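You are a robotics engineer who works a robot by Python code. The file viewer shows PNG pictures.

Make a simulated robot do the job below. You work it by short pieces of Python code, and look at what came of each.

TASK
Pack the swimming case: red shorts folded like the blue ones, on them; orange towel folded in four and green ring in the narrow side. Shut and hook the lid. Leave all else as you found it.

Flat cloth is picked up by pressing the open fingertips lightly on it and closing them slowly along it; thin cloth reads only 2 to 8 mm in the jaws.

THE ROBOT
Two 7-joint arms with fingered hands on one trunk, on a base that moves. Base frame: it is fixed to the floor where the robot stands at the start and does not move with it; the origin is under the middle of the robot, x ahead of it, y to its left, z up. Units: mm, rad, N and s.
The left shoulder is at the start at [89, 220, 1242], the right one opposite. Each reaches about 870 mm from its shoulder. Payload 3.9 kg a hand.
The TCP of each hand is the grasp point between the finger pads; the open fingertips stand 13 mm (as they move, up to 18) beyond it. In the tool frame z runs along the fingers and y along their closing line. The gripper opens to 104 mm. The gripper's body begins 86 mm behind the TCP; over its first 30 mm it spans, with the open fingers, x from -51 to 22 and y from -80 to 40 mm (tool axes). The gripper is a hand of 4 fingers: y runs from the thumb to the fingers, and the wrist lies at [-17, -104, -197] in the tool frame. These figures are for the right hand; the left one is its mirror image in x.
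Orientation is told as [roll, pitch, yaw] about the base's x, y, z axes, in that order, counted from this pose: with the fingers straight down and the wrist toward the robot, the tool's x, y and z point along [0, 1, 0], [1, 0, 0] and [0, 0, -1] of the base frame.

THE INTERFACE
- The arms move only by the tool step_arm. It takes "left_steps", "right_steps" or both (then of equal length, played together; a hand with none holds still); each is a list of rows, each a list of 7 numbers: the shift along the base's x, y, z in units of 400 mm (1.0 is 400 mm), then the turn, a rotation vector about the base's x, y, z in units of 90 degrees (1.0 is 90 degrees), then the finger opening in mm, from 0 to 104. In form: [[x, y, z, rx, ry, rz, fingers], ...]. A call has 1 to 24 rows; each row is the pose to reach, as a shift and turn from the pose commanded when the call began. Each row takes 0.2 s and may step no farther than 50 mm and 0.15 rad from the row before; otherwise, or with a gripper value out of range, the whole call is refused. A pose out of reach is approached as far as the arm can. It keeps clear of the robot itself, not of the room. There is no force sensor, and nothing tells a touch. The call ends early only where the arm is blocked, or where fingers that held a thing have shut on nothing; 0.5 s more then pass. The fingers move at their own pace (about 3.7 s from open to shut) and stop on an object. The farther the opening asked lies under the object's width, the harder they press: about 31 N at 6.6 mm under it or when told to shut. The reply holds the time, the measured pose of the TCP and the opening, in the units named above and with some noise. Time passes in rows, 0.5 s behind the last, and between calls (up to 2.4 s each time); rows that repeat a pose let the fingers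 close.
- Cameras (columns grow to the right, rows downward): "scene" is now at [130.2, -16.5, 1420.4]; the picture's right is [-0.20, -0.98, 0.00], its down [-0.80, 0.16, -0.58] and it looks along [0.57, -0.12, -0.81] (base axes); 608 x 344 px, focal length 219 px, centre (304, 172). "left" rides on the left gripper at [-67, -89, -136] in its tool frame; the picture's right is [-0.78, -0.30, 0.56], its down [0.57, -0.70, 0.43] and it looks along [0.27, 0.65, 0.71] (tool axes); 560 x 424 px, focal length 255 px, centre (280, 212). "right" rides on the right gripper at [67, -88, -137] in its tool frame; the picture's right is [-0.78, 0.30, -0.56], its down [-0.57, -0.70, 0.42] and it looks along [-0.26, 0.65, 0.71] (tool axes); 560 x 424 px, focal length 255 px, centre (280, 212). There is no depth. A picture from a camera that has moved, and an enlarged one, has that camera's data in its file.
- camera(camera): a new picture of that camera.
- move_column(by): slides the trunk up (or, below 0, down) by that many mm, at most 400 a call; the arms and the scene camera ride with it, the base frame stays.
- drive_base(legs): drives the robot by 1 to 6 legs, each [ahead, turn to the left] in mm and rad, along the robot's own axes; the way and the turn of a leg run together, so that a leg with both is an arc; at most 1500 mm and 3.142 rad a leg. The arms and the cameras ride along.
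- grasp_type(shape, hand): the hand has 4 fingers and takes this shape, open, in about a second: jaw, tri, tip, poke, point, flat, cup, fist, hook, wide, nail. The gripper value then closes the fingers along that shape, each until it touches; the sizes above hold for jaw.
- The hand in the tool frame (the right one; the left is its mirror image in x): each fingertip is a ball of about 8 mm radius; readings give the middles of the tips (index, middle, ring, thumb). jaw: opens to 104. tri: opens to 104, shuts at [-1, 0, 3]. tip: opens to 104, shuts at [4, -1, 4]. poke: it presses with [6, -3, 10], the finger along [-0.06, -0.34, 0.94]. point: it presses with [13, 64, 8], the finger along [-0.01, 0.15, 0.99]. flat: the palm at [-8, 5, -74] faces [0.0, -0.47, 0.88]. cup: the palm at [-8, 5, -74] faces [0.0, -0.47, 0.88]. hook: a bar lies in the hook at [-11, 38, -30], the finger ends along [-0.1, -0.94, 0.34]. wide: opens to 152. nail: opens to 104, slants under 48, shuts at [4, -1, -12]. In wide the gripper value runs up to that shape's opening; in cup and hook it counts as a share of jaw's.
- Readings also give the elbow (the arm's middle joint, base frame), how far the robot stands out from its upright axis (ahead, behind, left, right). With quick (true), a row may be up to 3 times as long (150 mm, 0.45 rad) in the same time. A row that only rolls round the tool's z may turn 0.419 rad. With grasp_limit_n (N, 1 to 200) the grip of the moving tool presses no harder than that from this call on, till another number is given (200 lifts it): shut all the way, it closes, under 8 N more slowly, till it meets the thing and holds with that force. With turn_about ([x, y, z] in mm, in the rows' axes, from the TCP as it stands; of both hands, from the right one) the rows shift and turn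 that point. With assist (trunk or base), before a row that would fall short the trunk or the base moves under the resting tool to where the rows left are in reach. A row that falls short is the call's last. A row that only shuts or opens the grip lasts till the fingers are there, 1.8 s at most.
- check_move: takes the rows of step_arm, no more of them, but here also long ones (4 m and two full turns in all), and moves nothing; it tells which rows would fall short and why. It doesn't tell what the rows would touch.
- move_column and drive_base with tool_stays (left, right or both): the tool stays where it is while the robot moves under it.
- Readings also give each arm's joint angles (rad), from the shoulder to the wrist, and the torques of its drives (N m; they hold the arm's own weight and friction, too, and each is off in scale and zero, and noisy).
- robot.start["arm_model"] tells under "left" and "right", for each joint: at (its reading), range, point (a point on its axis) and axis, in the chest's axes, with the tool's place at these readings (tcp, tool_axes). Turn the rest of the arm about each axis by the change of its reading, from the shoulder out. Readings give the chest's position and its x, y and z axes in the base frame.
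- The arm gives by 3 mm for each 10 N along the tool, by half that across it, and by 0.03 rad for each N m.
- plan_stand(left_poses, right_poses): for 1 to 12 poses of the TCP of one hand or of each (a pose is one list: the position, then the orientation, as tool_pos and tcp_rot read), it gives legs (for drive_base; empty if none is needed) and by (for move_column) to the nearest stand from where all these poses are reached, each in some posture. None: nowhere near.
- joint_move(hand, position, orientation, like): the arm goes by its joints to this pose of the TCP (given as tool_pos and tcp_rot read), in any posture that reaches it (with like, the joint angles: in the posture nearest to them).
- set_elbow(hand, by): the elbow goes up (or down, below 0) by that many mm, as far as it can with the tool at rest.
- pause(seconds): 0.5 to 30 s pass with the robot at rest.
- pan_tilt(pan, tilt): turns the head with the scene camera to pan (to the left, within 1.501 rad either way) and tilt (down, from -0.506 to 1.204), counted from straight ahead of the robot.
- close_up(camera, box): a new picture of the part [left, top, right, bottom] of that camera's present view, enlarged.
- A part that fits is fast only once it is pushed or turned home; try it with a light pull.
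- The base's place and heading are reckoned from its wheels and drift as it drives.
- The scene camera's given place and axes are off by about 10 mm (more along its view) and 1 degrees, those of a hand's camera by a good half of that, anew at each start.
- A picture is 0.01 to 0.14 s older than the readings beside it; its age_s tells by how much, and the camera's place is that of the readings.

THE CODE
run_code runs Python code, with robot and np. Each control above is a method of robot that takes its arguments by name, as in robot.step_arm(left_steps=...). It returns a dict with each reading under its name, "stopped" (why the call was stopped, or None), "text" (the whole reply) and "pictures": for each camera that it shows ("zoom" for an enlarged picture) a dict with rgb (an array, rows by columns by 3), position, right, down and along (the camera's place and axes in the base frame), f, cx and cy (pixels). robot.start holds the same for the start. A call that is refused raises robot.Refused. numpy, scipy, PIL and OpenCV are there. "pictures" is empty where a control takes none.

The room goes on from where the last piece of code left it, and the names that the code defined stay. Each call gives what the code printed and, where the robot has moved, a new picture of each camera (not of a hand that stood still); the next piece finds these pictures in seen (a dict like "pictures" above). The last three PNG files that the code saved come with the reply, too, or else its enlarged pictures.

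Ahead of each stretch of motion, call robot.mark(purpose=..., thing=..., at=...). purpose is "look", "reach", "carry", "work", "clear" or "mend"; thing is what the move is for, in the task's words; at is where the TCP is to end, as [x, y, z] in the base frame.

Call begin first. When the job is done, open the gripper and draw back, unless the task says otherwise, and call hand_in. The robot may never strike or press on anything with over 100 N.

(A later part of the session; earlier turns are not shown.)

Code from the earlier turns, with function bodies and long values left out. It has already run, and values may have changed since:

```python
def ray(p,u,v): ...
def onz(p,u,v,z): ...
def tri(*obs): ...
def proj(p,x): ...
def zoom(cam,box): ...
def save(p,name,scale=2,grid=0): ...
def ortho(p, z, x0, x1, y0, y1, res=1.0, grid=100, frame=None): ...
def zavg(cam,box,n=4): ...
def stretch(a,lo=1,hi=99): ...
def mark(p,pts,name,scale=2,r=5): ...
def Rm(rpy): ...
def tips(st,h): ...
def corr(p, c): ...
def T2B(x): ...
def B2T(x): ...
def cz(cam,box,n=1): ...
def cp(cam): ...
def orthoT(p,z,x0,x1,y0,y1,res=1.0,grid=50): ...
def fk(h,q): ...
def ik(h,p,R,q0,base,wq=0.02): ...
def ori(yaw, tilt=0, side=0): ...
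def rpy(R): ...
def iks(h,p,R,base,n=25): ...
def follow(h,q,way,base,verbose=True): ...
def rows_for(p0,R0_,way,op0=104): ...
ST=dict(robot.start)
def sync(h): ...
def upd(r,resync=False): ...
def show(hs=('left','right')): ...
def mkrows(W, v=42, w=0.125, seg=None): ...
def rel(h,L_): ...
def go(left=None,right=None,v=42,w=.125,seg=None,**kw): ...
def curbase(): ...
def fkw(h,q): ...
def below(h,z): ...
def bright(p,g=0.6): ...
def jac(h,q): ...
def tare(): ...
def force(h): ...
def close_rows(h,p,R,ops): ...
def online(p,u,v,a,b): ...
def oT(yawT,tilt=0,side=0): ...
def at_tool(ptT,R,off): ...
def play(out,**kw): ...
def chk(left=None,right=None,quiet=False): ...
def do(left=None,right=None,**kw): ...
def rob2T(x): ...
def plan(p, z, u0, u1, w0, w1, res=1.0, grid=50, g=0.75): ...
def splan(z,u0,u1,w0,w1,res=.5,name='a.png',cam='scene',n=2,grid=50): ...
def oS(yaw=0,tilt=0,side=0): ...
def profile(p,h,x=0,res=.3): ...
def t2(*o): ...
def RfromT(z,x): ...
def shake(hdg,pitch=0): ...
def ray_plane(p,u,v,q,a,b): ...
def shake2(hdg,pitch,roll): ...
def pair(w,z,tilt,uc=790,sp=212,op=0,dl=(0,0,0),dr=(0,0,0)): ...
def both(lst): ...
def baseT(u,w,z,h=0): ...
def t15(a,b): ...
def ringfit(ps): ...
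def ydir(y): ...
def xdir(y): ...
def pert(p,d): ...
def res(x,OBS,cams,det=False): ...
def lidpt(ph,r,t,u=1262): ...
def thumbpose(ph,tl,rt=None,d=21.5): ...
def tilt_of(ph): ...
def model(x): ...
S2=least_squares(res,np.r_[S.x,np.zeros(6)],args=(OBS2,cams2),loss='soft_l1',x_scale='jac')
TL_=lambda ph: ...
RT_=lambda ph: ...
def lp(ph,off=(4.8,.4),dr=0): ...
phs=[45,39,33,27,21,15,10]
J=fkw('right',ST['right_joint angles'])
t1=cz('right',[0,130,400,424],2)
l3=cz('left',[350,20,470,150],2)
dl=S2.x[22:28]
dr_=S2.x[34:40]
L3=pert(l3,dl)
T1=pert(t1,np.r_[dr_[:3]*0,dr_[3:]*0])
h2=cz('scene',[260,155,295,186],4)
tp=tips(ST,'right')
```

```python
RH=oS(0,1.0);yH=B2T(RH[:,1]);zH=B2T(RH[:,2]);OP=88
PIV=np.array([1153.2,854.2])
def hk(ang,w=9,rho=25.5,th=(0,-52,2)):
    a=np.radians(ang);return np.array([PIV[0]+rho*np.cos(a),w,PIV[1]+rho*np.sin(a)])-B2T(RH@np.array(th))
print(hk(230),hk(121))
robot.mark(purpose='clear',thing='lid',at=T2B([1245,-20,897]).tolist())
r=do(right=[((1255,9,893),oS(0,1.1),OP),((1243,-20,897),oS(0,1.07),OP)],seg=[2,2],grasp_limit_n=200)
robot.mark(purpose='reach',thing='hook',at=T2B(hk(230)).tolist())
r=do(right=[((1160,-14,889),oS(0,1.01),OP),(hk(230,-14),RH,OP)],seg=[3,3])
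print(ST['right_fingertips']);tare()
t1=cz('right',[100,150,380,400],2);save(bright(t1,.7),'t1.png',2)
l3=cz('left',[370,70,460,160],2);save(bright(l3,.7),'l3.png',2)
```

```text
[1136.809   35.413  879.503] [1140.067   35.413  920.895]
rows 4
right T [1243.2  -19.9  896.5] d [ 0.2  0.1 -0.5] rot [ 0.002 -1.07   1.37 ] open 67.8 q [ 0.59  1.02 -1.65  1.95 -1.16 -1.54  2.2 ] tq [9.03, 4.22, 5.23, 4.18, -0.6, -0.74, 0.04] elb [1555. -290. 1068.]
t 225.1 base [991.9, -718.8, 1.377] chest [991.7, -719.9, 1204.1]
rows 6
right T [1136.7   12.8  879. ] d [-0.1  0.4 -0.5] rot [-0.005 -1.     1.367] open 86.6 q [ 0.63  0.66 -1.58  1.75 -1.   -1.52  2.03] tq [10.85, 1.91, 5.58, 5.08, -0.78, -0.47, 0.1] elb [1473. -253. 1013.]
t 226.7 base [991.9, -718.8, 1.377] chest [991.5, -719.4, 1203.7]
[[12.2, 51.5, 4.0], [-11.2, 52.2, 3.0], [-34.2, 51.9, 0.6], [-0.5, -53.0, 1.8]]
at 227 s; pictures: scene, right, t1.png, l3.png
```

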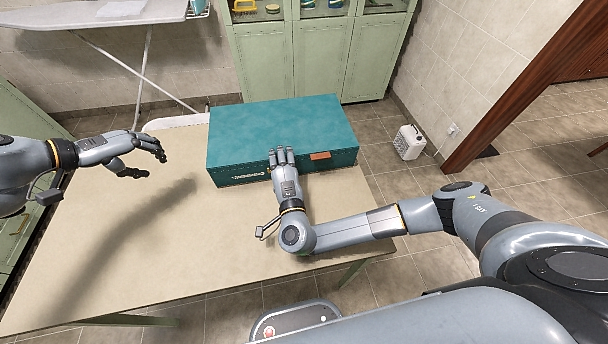

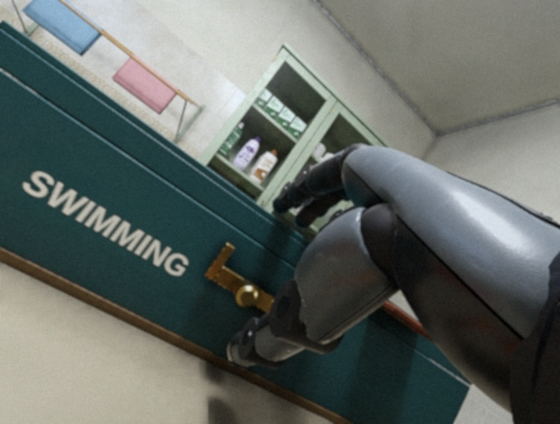

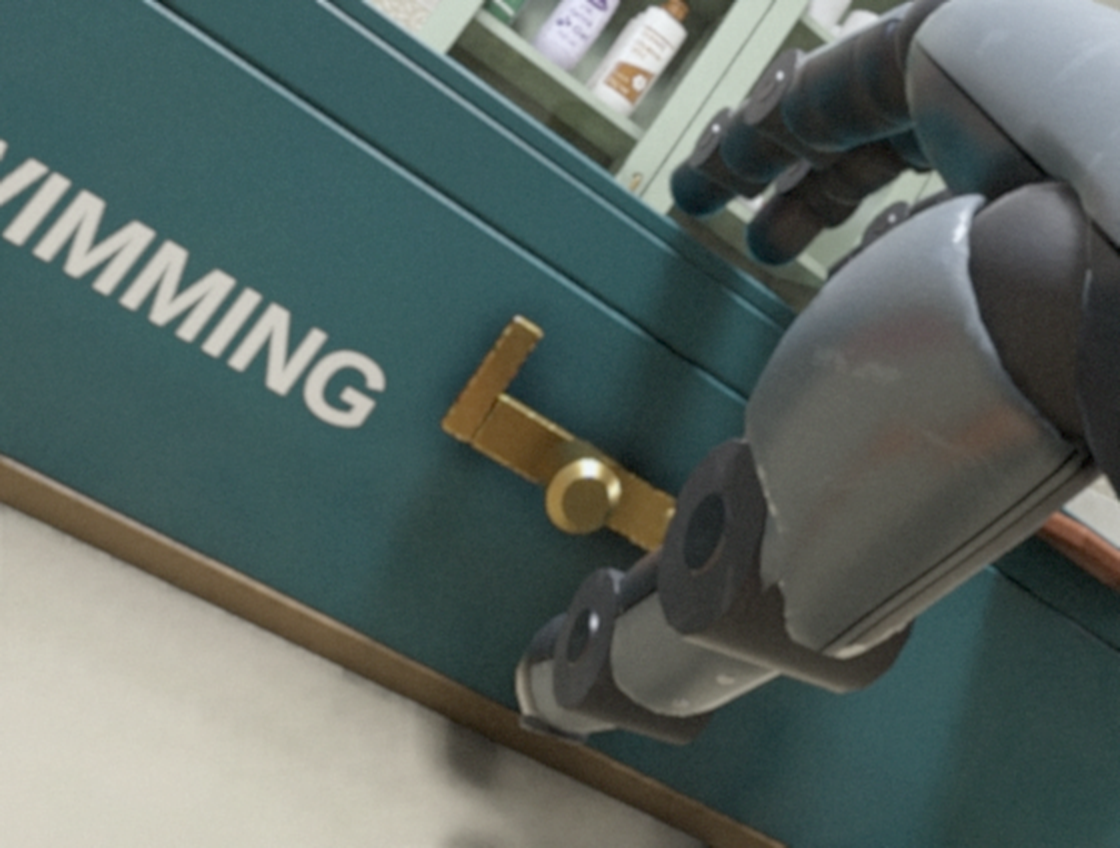

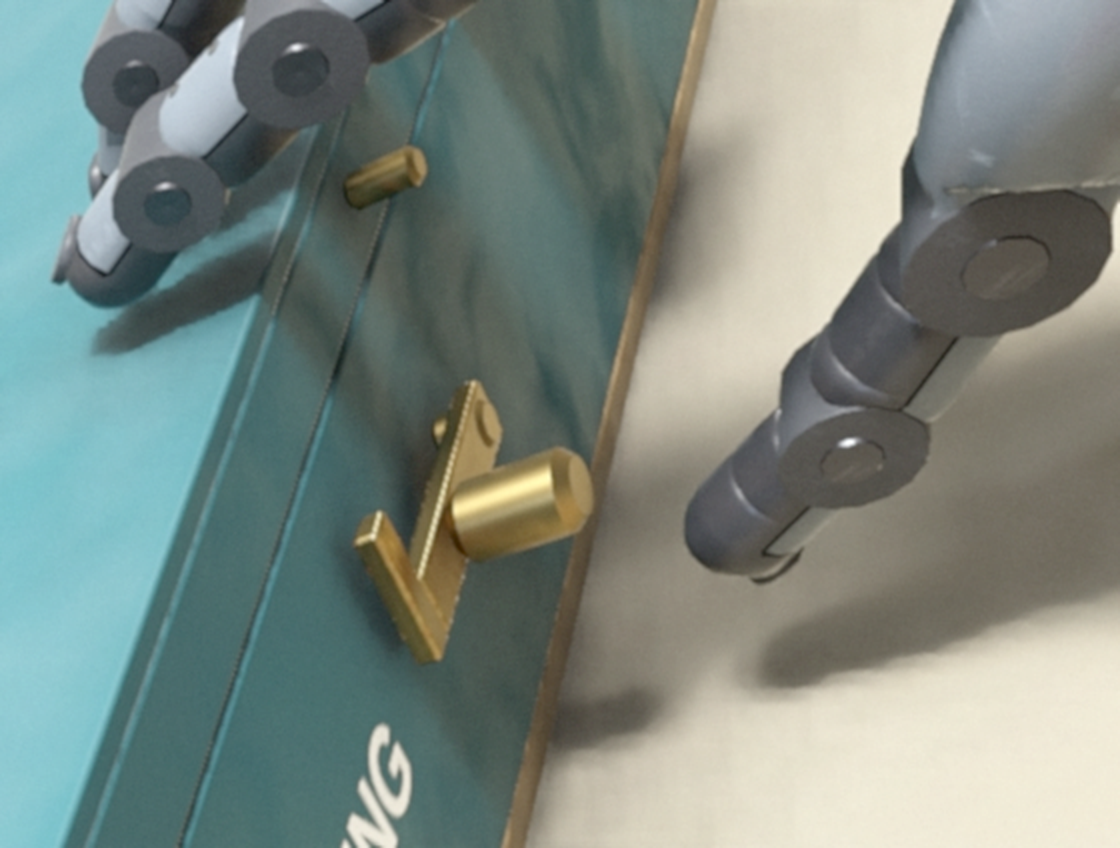

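```python
L3=pert(l3,dl)
for nm,a,b in [('knob end',(579,499),(575,490)),('hook tip',(531,326),(374,530))]:
    x,e=tri((t1,a[0]/2,a[1]/2),(L3,b[0]/2,b[1]/2));print(nm,B2T(x).round(1),e)
tp=tips(ST,'right');print(B2T(np.array(tp[3])).round(1),(np.array(proj(L3,tp[3]))*2).round())
TH_=(0,-53,2)
robot.mark(purpose='work',thing='hook',at=T2B(hk(119,th=TH_)).tolist())
way=[(hk(232,7,th=TH_),RH,OP)]+[(hk(a,8.5,th=TH_),RH,OP) for a in (220,205,190,175,160,147,136)]
r=do(right=way,seg=[2]+[1]*7)
print(force('right'),ST['right_fingertips'])
t1=cz('right',[100,150,380,400],2);save(bright(t1,.7),'t1.png',2)
l3=cz('left',[360,60,450,150],2);save(bright(l3,.7),'l3.png',2)
```

```text
knob end [1126.7    2.8  853.4] [1.0, 1.0]
hook tip [1105.    21.2  872.5] [0.3, 0.3]
[1137.2  -14.3  833.4] [756. 517.]
rows 9
right T [1134.6   36.   917.1] d [-0.3  0.5 -0.5] rot [-0.002 -0.998  1.365] open 88.2 q [ 0.7   0.7  -1.54  1.82 -0.93 -1.5   1.97] tq [11.43, 1.77, 6.31, 4.24, -0.72, -0.76, -0.07] elb [1477. -238. 1030.]
t 229.0 base [991.9, -718.8, 1.377] chest [991.4, -719.7, 1203.7]
[-0.7 -2.2 -0.4] [[12.2, 51.5, 4.0], [-11.2, 52.2, 3.0], [-34.2, 51.9, 0.6], [0.9, -49.8, 3.7]]
at 229 s; pictures: scene, right, t1.png, l3.png
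```

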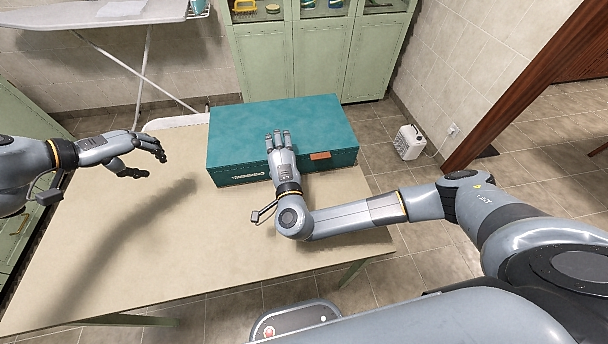

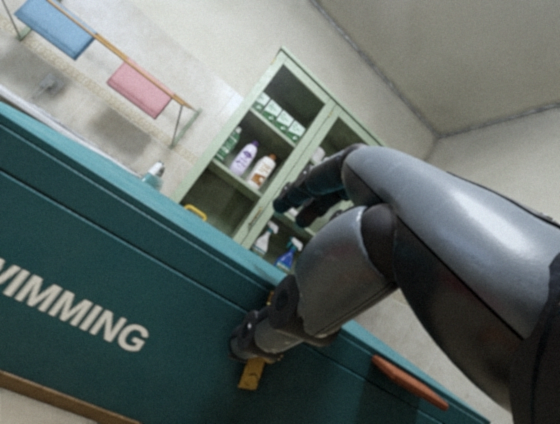

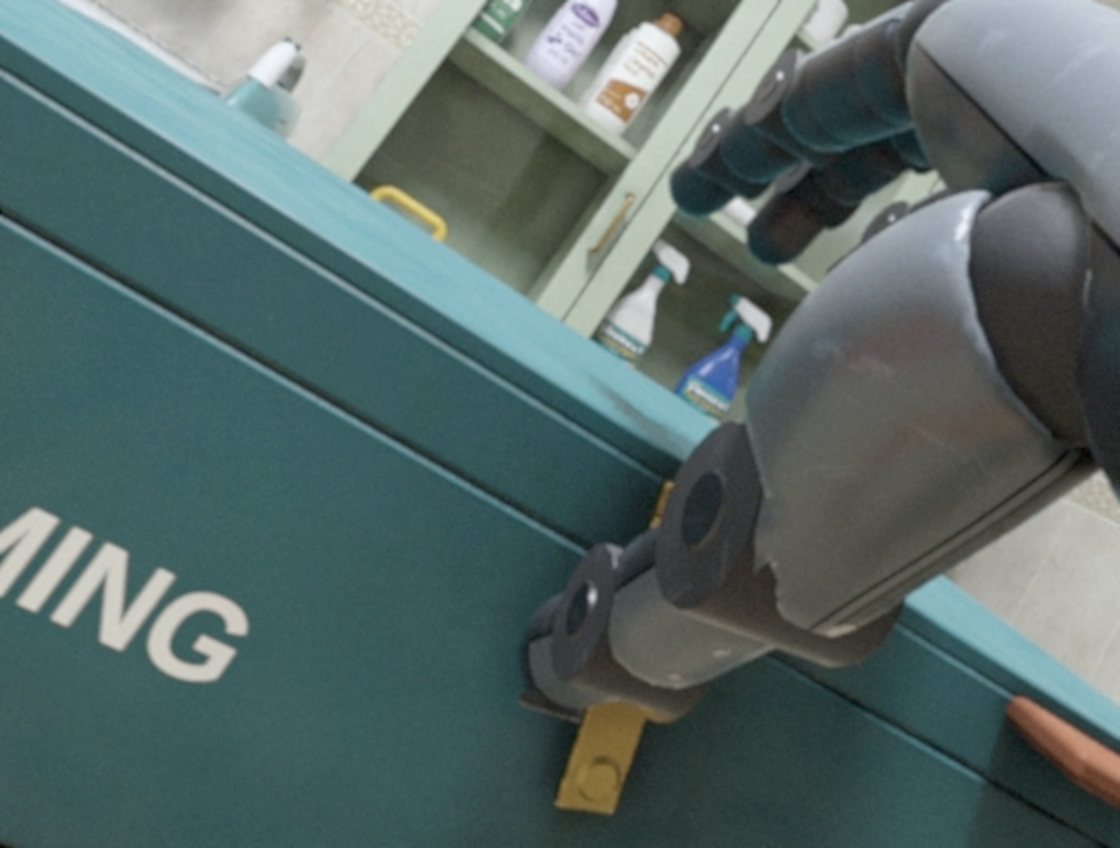

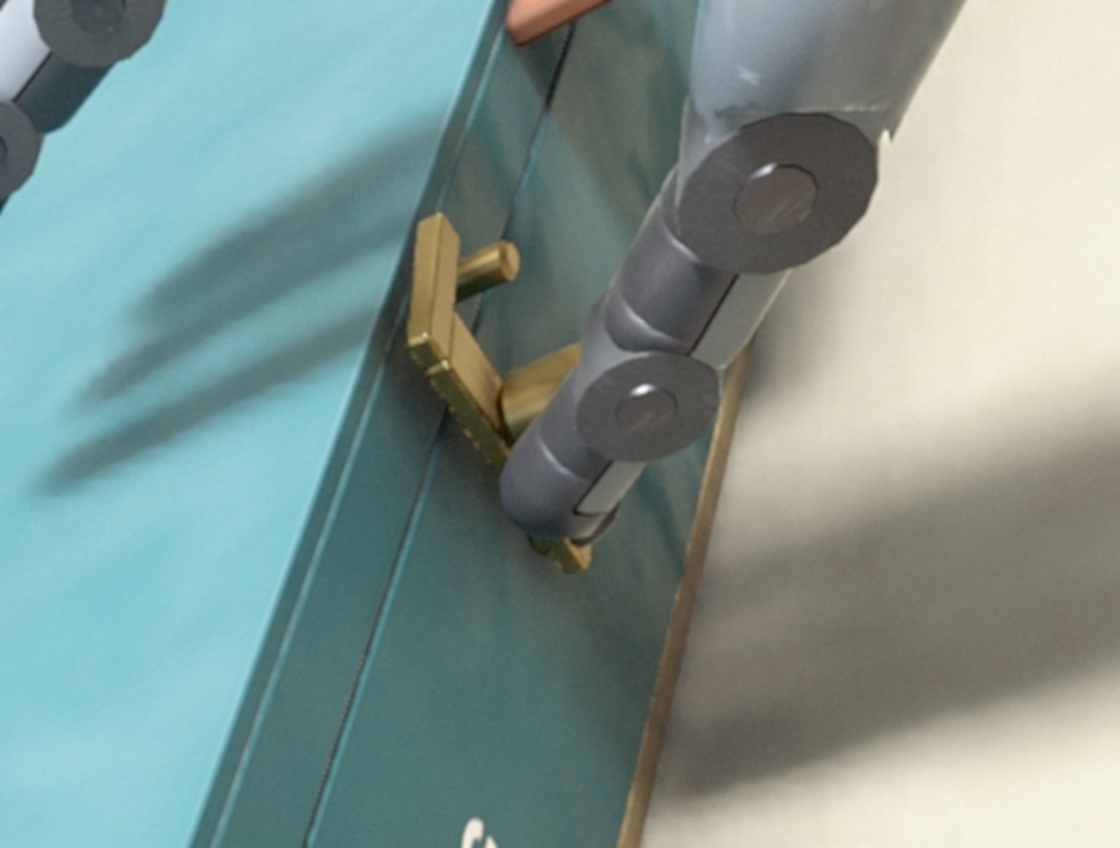

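```python
tare()
r=do(right=[((1142,35,919),RH,OP)],seg=[2])
print(force('right'),ST['right_fingertips'])
t1=cz('right',[180,250,330,410],2);save(bright(t1,.7),'t1.png',2)
l3=cz('left',[375,75,435,135],2);save(bright(l3,.7),'l3.png',2)
```

```text
rows 2
right T [1140.8   34.8  918.7] d [-1.2 -0.2 -0.3] rot [ 0.002 -1.     1.368] open 89.8 q [ 0.7   0.72 -1.54  1.83 -0.93 -1.49  1.98] tq [10.83, 2.56, 6.64, 4.14, -0.7, -0.98, -0.14] elb [1484. -240. 1033.]
t 229.9 base [991.9, -718.8, 1.377] chest [991.1, -719.5, 1203.4]
[-1.3  0.6 -0.2] [[12.2, 51.5, 4.0], [-11.2, 52.2, 3.0], [-34.2, 51.9, 0.6], [0.0, -53.5, 2.6]]
at 230 s; pictures: scene, right, t1.png, l3.png
```

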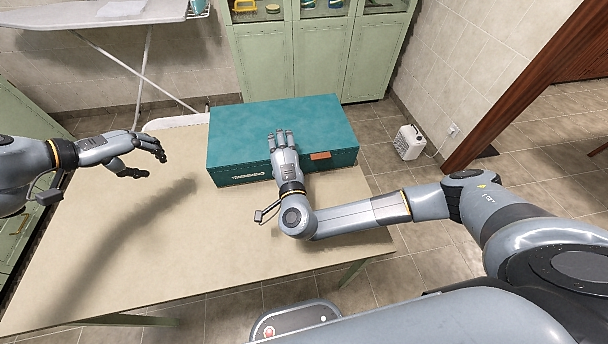

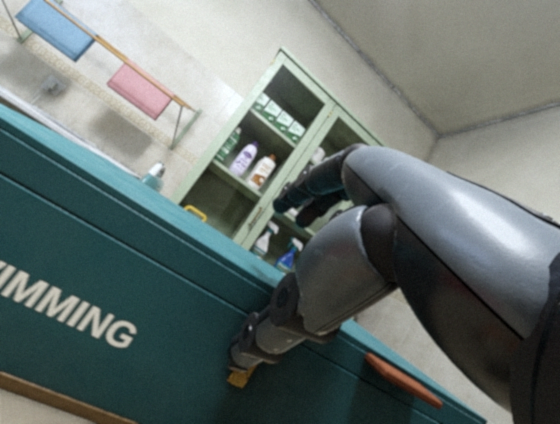

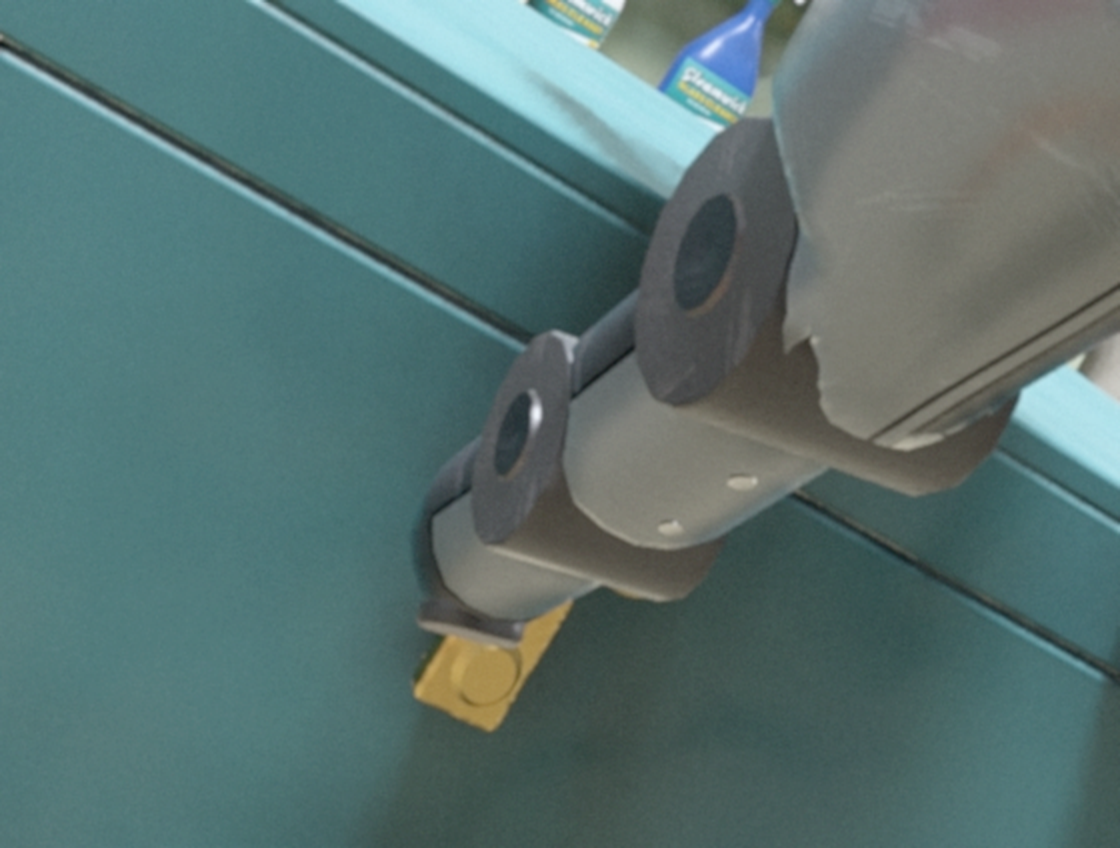

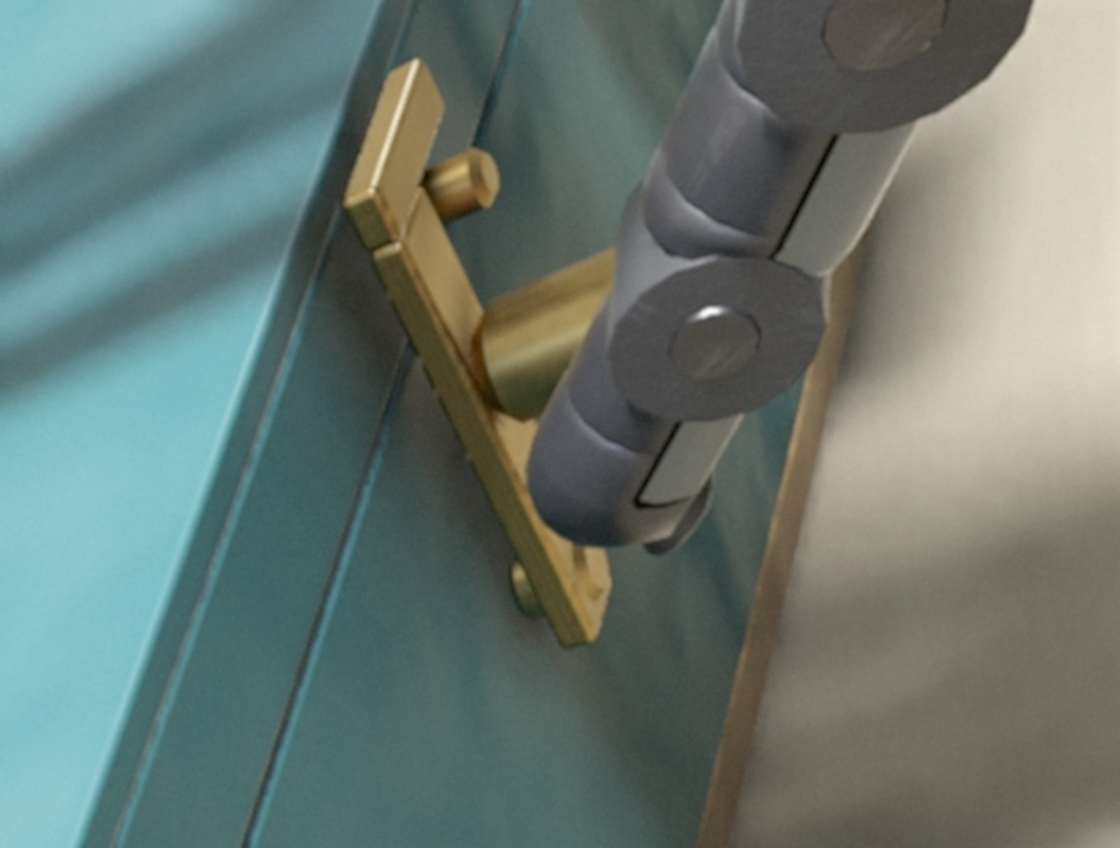

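```python
L3=pert(l3,dl)
def onw(p,a,b,w):
    d=B2T(np.array(p['along'])+((a/2-p['cx'])*np.array(p['right'])+(b/2-p['cy'])*np.array(p['down']))/p['f']);c=B2T(np.array(p['position']))
    return c+d*(w-c[1])/d[1]
for W_ in (20.,):
    A=onw(L3,375,196,W_);B=onw(L3,417,62,W_);C=onw(L3,588,640,W_);Pn=onw(L3,483,177,W_-3.5);E=onw(L3,609,590,W_);I=onw(L3,422,190,W_)
    print(A.round(1),B.round(1),C.round(1),E.round(1),I.round(1),Pn.round(1))
    d=(A-C)[[0,2]];d/=np.linalg.norm(d);n=np.array([d[1],-d[0]]);print(np.degrees(np.arctan2(d[1],d[0])),'pin from left edge',(Pn-C)[[0,2]]@n,'width',(E-C)[[0,2]]@n,(I-C)[[0,2]]@n,'arm',(B-C)[[0,2]]@n)
T1=t1
a=onw(T1,415,692,20);b=onw(T1,492,730,20);c=onw(T1,572,605,20);print(a.round(1),b.round(1),c.round(1),np.degrees(np.arctan2(*(c-b)[[2,0]])))
```

```text
[1146.7   20.   905.7] [1170.3   20.   906.3] [1146.2   20.   850.4] [1156.8   20.   849. ] [1157.6   20.   899.3] [1163.3   16.5  895.2]
89.51125181102051 pin from left edge 16.722202999135266 width 10.586466668380377 11.009015825851739 arm 23.624480064354245
[1147.1   20.   848.3] [1157.4   20.   848.2] [1157.8   20.   863.5] 88.64181155141442
at 230 s; pictures: none, as the robot has not moved
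```

```python
r=do(right=[((1145.5,35,920),RH,OP)],seg=[1])
print(force('right'),ST['right_fingertips'])
l3=cz('left',[375,75,435,135],2);save(bright(l3,.7),'l3.png',2)
```

```text
rows 1
right T [1143.5   35.4  919.1] d [-2.   0.4 -0.9] rot [ 0.009 -1.     1.363] open 84.5 q [ 0.7   0.73 -1.54  1.84 -0.94 -1.48  1.99] tq [10.67, 3.49, 6.91, 4.06, -0.74, -1.39, -0.16] elb [1485. -241. 1034.]
t 230.6 base [991.9, -718.8, 1.377] chest [991.2, -719.4, 1203.4]
[-3.2  1.5 -1.1] [[12.2, 51.5, 4.0], [-11.2, 52.2, 3.0], [-34.2, 51.9, 0.6], [1.0, -53.2, 1.9]]
at 231 s; pictures: scene, right, l3.png
```

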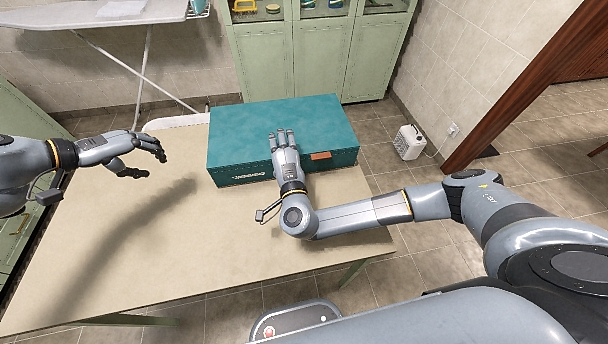

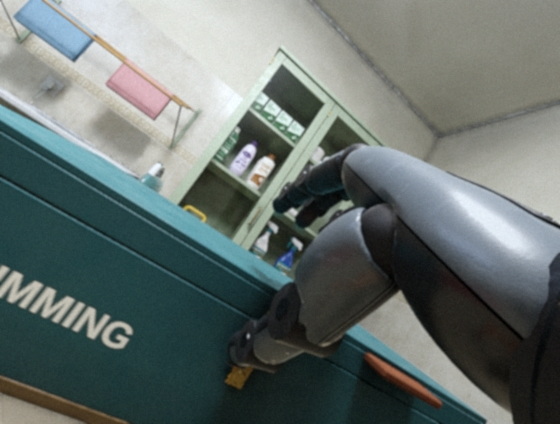

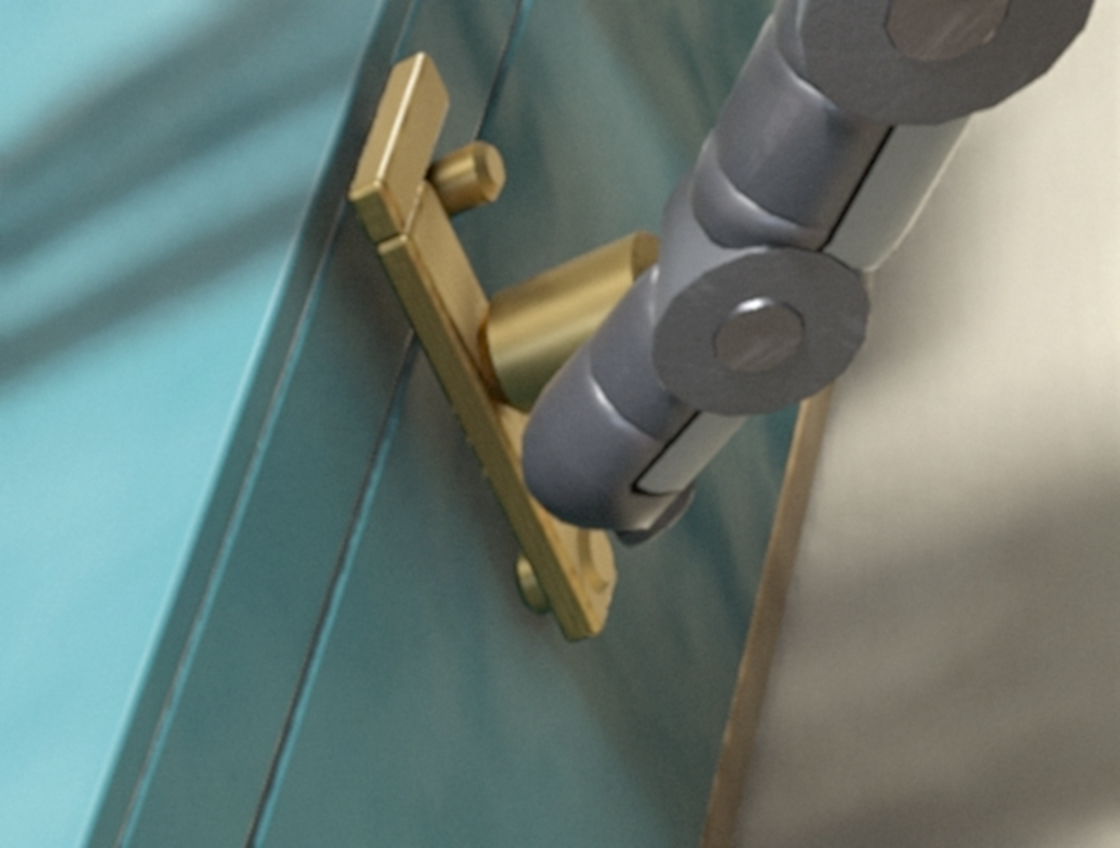

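```python
robot.mark(purpose='clear',thing='hook',at=T2B([1330,-110,1010]).tolist())
r=do(right=[((1136,30,920),RH,OP),((1134,-12,926),RH,OP),((1200,-80,975),oS(.15,.85),OP),((1330,-110,1010),oS(.45,.6),OP)],seg=[1,2,0,0])
h2=cz('scene',[260,150,295,186],4);save(bright(h2,.7),'h2.png',2)
l3=cz('left',[375,75,435,135],2);save(bright(l3,.7),'l3.png',2)
save(bright(cp('right'),.8),'r.png')
```

```text
10 rows; ['right hand would fall short: row 7, 8, 9, 10 (row 7: joint 4 at its end (1 is at the shoulder); short by 8.0 mm and 0.017 rad; another posture of the arm reaches the last pose; with assist the robot looks for a place from which the rows are in reach)']
Traceback (most recent call last):
  File "code140", line 2, in <module>
    r=do(right=[((1136,30,920),RH,OP),((1134,-12,926),RH,OP),((1200,-80,975),oS(.15,.85),OP),((1330,-110,1010),oS(.45,.6),OP)],seg=[1,2,0,0])
  File "code36", line 26, in do
    assert chk(left,right,True),'not in reach'
           ~~~^^^^^^^^^^^^^^^^^
AssertionError: not in reach
at 231 s; pictures: scene
```

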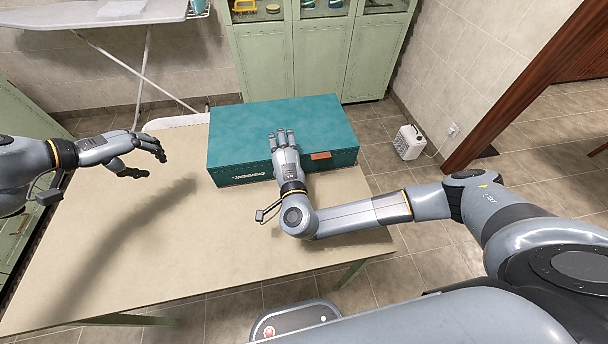

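```python
for way in ([((1136,30,920),RH,OP),((1134,-12,926),RH,OP),((1185,-50,975),oS(.1,.8),OP),((1300,-50,1030),oS(.4,.45),OP)],
            [((1136,30,920),RH,OP),((1134,-12,926),RH,OP),((1185,-35,975),oS(.1,.8),OP),((1300,-15,1040),oS(.4,.45),OP)]):
    if chk(None,way,True):break
robot.mark(purpose='clear',thing='hook',at=T2B(way[-1][0]).tolist())
r=do(right=way,seg=[1,2,0,0])
h2=cz('scene',[260,150,295,186],4);save(bright(h2,.7),'h2.png',2)
l3=cz('left',[375,75,435,135],2);save(bright(l3,.7),'l3.png',2)
save(bright(cp('right'),.8),'r.png')
```

```text
9 rows; ['right hand would fall short: row 7, 8, 9 (row 7: joint 4 at its end (1 is at the shoulder); short by 28.0 mm and 0.105 rad; another posture of the arm reaches the last pose; with assist the robot looks for a place from which the rows are in reach)']
9 rows; ['right hand would fall short: row 7, 8, 9 (row 7: joint 4 at its end (1 is at the shoulder); short by 8.0 mm and 0.035 rad; another posture of the arm reaches the last pose; with assist the robot looks for a place from which the rows are in reach)']
9 rows; ['right hand would fall short: row 7, 8, 9 (row 7: joint 4 at its end (1 is at the shoulder); short by 8.0 mm and 0.035 rad; another posture of the arm reaches the last pose; with assist the robot looks for a place from which the rows are in reach)']
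Traceback (most recent call last):
  File "code141", line 5, in <module>
    r=do(right=way,seg=[1,2,0,0])
  File "code36", line 26, in do
    assert chk(left,right,True),'not in reach'
           ~~~^^^^^^^^^^^^^^^^^
AssertionError: not in reach
at 231 s; pictures: scene
```

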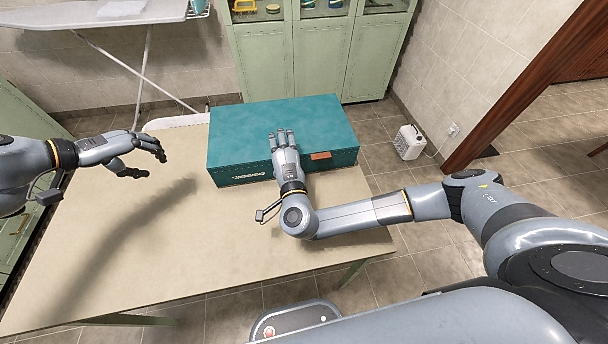

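```python
opts=[[((1136,30,920),RH,OP),((1133,-12,926),RH,OP),((1100,-55,1015),oS(0,.65),OP)],
      [((1136,30,920),RH,OP),((1133,-12,926),RH,OP),((1080,-45,1020),oS(0,.7),OP)],
      [((1136,30,920),RH,OP),((1133,-12,926),RH,OP),((1110,-20,1030),oS(0,.7),OP)]]
way=next(w_ for w_ in opts if chk(None,w_,True))
robot.mark(purpose='clear',thing='hook',at=T2B(way[-1][0]).tolist())
r=do(right=way,seg=[1,2,0])
l3=cz('left',[375,75,435,135],2);save(bright(l3,.7),'l3.png',2)
save(bright(cp('left'),.8),'l.png')
save(bright(cp('right'),.8),'r.png')
```

```text
rows 6
right T [1099.6  -55.3 1014.5] d [-0.4 -0.3 -0.5] rot [-0.004 -0.644  1.374] open 88.6 q [ 0.7   0.59 -1.38  2.31 -0.53 -1.79  1.48] tq [10.34, -0.25, 5.86, 4.74, -1.18, 0.01, 0.03] elb [1450. -230. 1020.]
t 232.3 base [991.9, -718.8, 1.377] chest [991.1, -719.4, 1203.8]
at 232 s; pictures: scene, right, l3.png, l.png, r.png
```

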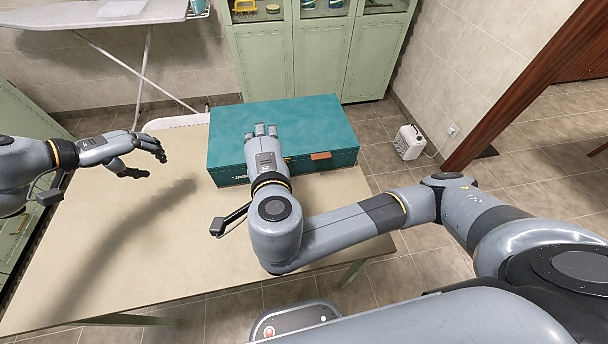

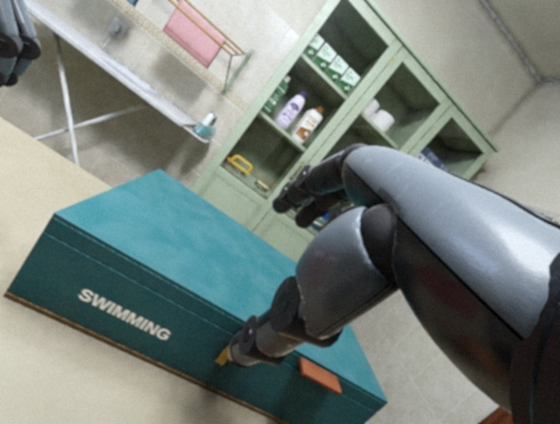

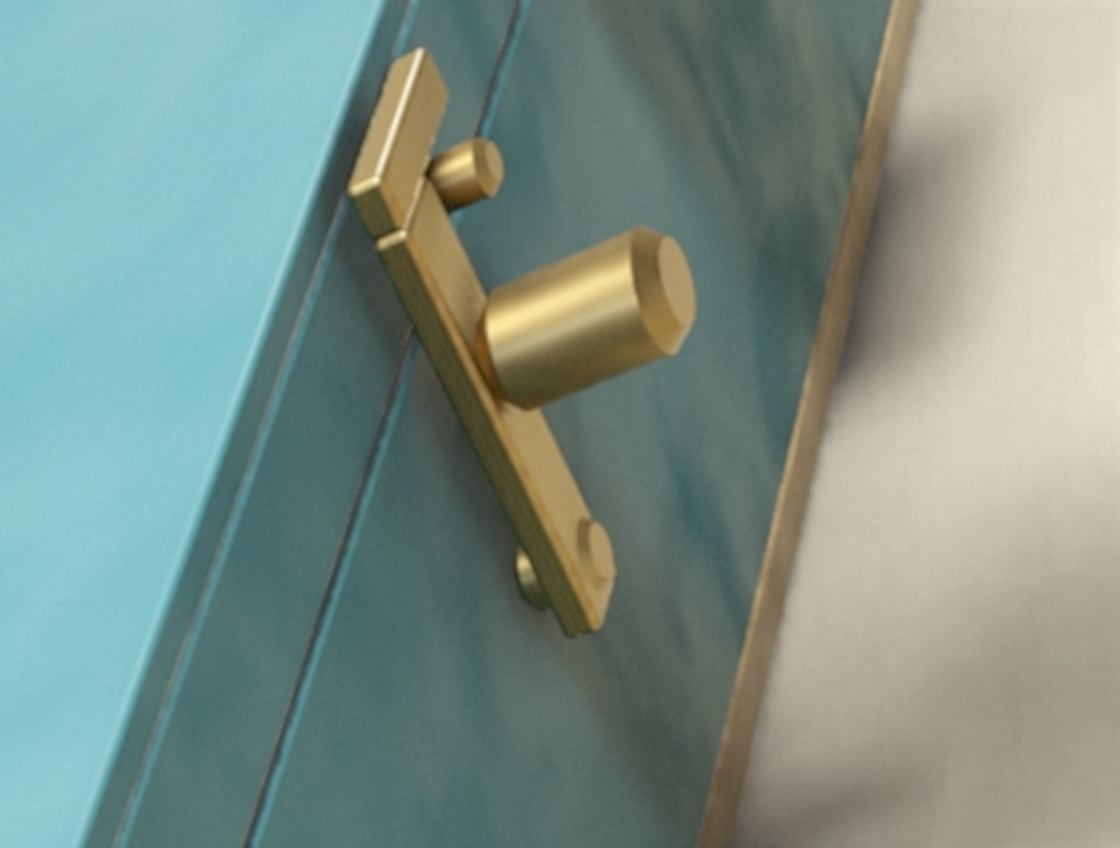

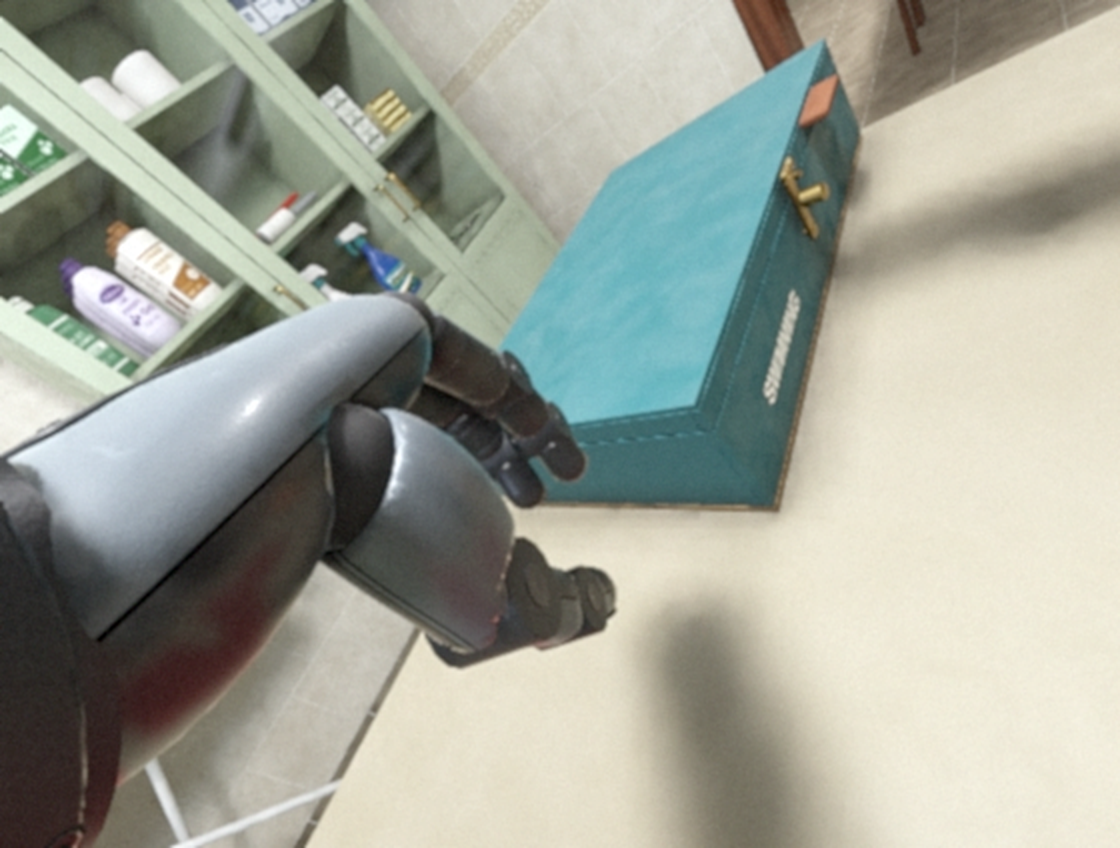

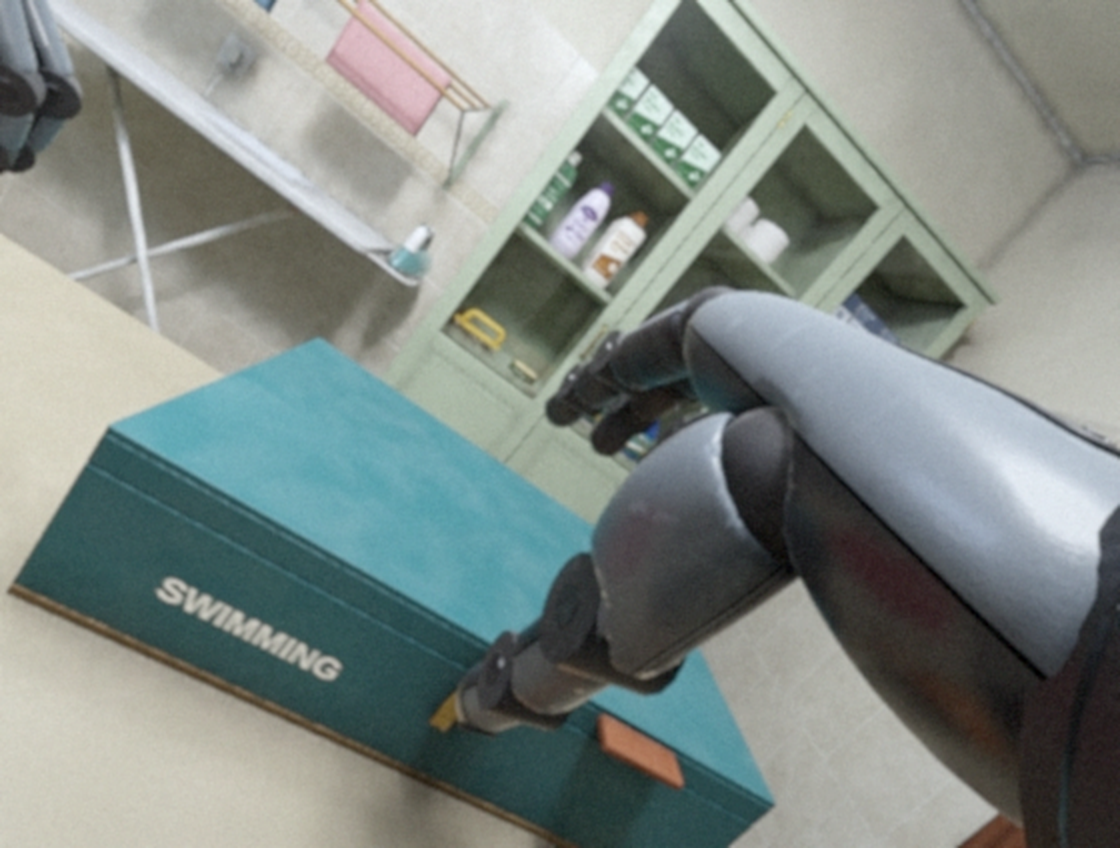

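Request:
hand_in()

```text
Handed in.
```

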